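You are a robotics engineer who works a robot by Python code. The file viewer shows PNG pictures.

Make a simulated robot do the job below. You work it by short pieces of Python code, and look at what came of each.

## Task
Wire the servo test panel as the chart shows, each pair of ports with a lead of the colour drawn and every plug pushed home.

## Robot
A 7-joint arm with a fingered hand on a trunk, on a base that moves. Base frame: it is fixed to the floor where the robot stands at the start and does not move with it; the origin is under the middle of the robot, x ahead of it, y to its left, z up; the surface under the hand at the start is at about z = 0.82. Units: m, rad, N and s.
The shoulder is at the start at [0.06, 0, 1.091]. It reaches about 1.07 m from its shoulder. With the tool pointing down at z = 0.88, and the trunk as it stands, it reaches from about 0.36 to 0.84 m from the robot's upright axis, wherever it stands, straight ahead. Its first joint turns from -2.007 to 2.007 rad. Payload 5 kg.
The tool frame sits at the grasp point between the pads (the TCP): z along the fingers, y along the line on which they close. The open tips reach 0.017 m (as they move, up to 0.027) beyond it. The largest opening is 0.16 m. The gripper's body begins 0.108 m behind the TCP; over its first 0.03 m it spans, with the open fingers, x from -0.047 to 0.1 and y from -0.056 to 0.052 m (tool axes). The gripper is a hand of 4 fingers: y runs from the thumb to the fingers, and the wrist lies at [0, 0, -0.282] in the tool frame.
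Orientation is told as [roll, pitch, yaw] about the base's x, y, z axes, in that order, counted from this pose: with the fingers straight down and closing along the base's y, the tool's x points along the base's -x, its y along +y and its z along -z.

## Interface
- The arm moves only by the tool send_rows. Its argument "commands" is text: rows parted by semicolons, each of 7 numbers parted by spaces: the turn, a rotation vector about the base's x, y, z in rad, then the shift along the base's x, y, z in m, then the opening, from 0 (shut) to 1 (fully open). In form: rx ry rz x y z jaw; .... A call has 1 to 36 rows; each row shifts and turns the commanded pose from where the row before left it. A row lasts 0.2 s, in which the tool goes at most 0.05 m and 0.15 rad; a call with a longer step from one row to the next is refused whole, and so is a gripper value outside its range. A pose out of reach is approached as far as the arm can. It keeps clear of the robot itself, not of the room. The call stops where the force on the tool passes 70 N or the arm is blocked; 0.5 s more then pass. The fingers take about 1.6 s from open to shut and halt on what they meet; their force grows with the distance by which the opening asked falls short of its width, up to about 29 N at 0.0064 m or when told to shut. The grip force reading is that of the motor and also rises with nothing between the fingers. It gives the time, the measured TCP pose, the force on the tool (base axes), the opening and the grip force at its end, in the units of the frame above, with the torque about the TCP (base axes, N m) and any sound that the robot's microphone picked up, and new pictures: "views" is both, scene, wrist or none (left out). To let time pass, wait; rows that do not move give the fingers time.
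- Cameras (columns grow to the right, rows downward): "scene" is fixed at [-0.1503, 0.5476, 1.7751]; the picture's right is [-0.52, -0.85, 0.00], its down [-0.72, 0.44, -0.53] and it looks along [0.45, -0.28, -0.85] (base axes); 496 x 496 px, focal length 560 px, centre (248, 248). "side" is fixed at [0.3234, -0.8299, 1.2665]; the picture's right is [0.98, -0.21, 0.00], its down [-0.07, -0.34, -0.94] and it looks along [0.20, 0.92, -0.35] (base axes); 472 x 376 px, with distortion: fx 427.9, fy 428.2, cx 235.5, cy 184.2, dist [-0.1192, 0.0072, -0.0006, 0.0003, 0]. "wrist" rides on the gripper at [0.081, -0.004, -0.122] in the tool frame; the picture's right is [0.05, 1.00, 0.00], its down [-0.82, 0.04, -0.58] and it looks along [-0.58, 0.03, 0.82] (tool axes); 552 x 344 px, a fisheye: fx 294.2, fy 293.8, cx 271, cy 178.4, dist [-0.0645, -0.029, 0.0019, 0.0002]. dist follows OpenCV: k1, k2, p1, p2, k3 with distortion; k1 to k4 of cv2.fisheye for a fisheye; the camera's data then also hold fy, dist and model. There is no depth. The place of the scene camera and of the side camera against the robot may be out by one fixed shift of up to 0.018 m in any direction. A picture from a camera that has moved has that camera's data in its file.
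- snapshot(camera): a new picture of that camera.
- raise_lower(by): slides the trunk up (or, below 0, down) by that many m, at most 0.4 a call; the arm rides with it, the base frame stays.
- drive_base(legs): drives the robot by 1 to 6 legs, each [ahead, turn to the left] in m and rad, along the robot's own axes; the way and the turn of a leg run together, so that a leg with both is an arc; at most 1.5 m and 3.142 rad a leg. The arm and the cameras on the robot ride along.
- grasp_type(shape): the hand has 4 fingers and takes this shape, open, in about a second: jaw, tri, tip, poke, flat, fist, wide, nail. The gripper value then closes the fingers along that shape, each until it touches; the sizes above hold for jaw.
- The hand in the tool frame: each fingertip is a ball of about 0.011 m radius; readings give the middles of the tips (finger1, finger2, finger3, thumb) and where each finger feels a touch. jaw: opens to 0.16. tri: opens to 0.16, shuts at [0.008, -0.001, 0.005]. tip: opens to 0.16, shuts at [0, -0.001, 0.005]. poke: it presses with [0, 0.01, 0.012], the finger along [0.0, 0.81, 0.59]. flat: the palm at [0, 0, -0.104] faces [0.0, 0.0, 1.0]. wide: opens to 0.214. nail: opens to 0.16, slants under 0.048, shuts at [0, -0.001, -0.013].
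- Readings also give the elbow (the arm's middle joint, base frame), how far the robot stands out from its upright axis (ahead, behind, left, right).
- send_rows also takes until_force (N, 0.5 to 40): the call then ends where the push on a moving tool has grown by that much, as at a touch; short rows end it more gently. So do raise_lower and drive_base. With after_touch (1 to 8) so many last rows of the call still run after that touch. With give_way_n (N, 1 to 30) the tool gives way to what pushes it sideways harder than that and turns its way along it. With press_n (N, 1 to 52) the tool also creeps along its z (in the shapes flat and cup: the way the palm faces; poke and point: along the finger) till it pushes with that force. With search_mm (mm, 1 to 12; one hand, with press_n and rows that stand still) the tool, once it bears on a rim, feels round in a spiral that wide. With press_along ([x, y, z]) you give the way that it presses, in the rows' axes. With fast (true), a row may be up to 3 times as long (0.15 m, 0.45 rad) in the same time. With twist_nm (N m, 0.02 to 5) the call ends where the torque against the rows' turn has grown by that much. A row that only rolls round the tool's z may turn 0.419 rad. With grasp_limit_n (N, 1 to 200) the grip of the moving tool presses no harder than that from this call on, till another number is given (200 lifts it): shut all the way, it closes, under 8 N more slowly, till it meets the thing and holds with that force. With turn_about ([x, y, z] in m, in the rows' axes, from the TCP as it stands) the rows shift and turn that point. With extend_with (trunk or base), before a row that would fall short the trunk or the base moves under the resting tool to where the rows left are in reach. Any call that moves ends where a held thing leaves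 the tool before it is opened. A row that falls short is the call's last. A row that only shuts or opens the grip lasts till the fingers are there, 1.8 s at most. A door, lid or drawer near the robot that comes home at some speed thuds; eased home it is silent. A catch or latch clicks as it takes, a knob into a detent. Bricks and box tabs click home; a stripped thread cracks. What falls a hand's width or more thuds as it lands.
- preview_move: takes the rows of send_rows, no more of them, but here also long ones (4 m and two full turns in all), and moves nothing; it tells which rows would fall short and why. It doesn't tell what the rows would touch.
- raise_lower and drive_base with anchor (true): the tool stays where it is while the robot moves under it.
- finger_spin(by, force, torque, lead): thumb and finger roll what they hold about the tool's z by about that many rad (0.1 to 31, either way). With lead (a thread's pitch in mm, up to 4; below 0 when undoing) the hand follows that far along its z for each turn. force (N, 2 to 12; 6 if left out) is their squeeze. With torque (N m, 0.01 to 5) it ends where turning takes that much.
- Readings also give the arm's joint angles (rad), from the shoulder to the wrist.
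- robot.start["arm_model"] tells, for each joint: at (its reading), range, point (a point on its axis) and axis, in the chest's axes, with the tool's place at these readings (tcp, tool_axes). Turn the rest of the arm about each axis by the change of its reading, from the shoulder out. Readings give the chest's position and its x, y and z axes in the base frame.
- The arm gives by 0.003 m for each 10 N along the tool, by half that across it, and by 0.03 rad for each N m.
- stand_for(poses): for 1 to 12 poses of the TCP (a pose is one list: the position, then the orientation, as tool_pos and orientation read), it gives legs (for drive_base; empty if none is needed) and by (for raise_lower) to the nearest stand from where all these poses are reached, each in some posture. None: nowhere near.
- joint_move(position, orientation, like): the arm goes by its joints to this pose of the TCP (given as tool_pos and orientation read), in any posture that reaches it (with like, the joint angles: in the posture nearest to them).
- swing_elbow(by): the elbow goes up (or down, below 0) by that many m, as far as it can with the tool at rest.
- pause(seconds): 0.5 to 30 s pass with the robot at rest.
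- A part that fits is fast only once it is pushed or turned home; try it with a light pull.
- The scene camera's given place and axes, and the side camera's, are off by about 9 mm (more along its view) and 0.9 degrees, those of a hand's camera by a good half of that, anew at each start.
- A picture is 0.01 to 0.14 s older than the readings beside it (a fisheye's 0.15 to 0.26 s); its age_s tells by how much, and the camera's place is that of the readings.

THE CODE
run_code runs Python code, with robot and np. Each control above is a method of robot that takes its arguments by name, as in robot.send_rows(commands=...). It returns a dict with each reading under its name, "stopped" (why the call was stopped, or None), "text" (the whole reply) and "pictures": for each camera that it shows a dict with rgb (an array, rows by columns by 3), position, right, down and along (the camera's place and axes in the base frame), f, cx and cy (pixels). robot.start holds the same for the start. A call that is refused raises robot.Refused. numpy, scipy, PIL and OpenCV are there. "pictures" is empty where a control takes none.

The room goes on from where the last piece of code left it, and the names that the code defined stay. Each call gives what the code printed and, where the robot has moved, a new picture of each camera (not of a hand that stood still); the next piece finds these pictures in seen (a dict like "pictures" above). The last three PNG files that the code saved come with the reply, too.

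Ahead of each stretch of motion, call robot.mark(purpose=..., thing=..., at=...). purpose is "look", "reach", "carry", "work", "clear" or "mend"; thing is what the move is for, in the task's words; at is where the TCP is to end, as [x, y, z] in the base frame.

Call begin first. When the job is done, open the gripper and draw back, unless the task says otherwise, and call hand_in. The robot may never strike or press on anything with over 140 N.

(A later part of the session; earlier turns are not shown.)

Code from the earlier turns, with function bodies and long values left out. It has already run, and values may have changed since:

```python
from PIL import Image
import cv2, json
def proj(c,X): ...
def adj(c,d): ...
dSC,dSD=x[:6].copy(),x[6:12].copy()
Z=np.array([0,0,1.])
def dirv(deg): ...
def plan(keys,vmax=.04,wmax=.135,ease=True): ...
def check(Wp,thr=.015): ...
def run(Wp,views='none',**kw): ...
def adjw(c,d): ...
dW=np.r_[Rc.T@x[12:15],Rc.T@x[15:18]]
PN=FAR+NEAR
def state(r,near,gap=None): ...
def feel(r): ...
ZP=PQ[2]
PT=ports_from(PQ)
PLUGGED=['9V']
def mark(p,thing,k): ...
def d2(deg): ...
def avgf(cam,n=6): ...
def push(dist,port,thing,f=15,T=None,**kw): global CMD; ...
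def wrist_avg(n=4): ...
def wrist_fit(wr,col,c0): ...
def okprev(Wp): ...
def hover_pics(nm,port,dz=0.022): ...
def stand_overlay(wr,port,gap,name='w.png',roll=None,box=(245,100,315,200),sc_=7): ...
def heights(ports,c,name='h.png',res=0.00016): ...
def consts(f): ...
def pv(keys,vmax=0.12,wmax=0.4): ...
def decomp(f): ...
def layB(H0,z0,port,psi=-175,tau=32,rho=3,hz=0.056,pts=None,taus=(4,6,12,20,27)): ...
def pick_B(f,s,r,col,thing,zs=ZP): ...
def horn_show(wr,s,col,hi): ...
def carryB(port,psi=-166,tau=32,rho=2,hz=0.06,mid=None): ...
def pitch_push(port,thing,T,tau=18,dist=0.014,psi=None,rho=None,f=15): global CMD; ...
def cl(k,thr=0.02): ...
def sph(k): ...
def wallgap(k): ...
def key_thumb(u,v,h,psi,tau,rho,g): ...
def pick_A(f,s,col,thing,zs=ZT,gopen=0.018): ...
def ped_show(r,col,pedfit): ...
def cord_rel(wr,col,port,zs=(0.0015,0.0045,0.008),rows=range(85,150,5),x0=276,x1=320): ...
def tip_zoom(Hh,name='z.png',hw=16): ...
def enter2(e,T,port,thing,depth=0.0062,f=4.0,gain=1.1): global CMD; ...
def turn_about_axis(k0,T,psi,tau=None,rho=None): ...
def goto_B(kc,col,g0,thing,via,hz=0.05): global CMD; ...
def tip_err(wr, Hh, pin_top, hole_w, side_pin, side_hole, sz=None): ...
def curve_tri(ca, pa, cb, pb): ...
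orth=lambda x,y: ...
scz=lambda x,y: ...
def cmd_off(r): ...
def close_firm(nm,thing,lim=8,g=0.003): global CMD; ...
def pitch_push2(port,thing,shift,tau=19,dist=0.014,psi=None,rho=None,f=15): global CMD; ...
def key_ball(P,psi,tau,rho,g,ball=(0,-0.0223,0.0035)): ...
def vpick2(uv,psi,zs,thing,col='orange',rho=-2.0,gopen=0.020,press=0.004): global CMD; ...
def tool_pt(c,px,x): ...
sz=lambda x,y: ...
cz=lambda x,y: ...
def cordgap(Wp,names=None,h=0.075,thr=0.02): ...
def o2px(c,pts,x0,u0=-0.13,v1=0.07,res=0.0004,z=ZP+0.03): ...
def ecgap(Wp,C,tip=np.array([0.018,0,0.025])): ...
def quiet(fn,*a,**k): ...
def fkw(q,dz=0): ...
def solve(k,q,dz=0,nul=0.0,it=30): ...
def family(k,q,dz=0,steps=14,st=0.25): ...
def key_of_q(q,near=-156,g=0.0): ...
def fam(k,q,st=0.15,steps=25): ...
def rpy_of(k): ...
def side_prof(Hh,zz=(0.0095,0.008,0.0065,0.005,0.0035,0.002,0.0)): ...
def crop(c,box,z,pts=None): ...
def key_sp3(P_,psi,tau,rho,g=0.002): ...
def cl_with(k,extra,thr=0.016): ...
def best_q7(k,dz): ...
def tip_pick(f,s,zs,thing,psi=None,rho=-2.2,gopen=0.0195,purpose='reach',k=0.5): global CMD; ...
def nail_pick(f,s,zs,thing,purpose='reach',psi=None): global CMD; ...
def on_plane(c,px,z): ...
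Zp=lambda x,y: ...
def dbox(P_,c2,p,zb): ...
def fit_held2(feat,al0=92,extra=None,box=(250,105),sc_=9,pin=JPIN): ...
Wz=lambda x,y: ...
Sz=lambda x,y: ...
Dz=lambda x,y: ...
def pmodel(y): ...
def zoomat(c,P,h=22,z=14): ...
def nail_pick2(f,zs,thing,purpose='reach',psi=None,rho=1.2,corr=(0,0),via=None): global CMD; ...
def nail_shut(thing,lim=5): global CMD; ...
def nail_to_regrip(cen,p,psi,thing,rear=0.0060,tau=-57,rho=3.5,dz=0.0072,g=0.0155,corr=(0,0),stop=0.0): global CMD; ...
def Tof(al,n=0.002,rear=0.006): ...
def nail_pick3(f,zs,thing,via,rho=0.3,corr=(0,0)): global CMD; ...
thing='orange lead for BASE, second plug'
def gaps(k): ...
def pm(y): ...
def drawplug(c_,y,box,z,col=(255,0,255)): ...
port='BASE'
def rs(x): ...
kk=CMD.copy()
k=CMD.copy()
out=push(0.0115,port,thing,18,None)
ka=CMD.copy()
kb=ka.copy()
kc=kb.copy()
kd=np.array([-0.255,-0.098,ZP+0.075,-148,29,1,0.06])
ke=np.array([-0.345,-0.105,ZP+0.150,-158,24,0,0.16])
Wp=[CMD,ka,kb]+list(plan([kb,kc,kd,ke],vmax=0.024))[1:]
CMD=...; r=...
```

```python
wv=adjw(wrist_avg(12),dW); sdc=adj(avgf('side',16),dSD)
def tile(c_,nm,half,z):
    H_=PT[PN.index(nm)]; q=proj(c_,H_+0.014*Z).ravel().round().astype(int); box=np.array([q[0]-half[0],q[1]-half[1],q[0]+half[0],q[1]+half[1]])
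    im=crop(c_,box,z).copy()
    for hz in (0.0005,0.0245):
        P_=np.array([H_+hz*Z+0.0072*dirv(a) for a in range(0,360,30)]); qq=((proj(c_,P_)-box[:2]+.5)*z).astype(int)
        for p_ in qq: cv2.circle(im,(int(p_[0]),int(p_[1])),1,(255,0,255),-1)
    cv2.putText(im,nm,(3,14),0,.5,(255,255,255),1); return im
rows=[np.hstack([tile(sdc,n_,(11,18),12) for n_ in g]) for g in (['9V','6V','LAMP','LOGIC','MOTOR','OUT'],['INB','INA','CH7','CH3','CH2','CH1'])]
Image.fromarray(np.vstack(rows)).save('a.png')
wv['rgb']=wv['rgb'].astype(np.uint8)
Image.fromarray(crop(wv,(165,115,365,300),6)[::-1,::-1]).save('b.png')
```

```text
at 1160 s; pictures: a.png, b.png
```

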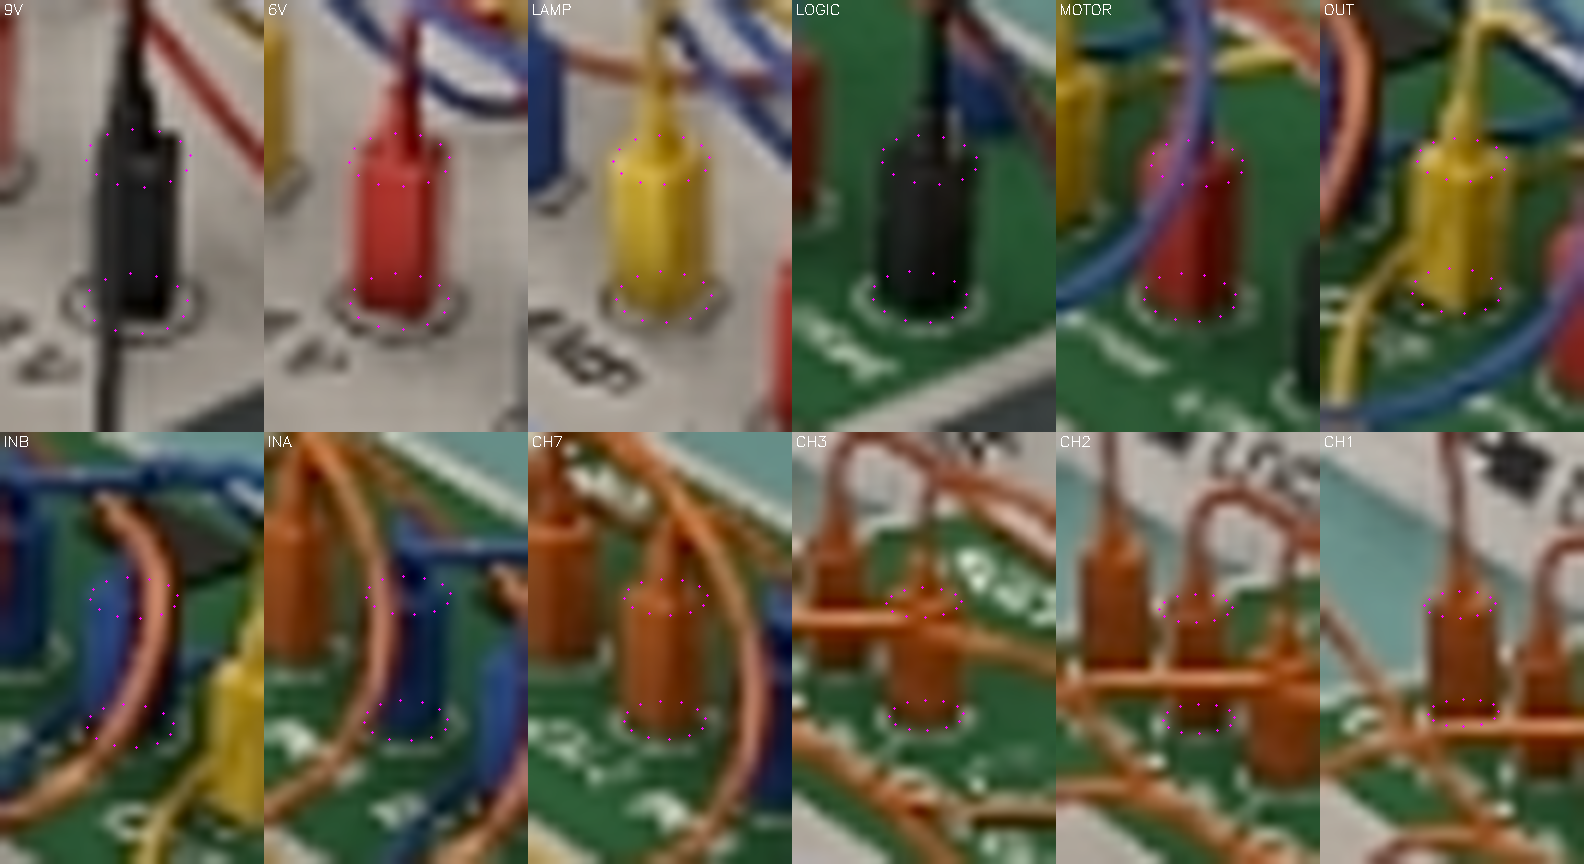

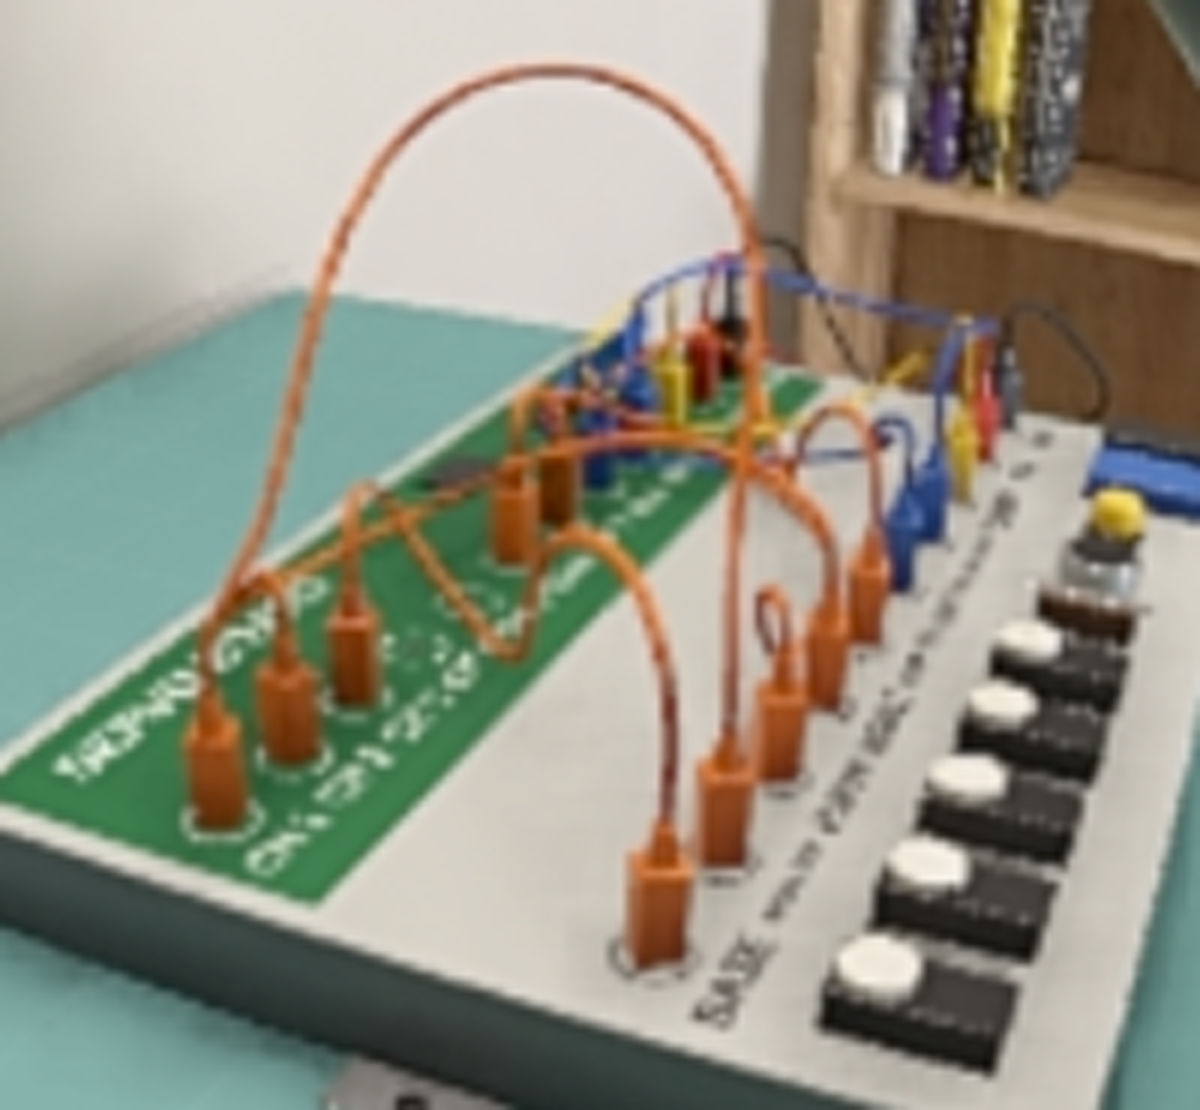

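Request:
hand_in()

```text
Handed in.
```

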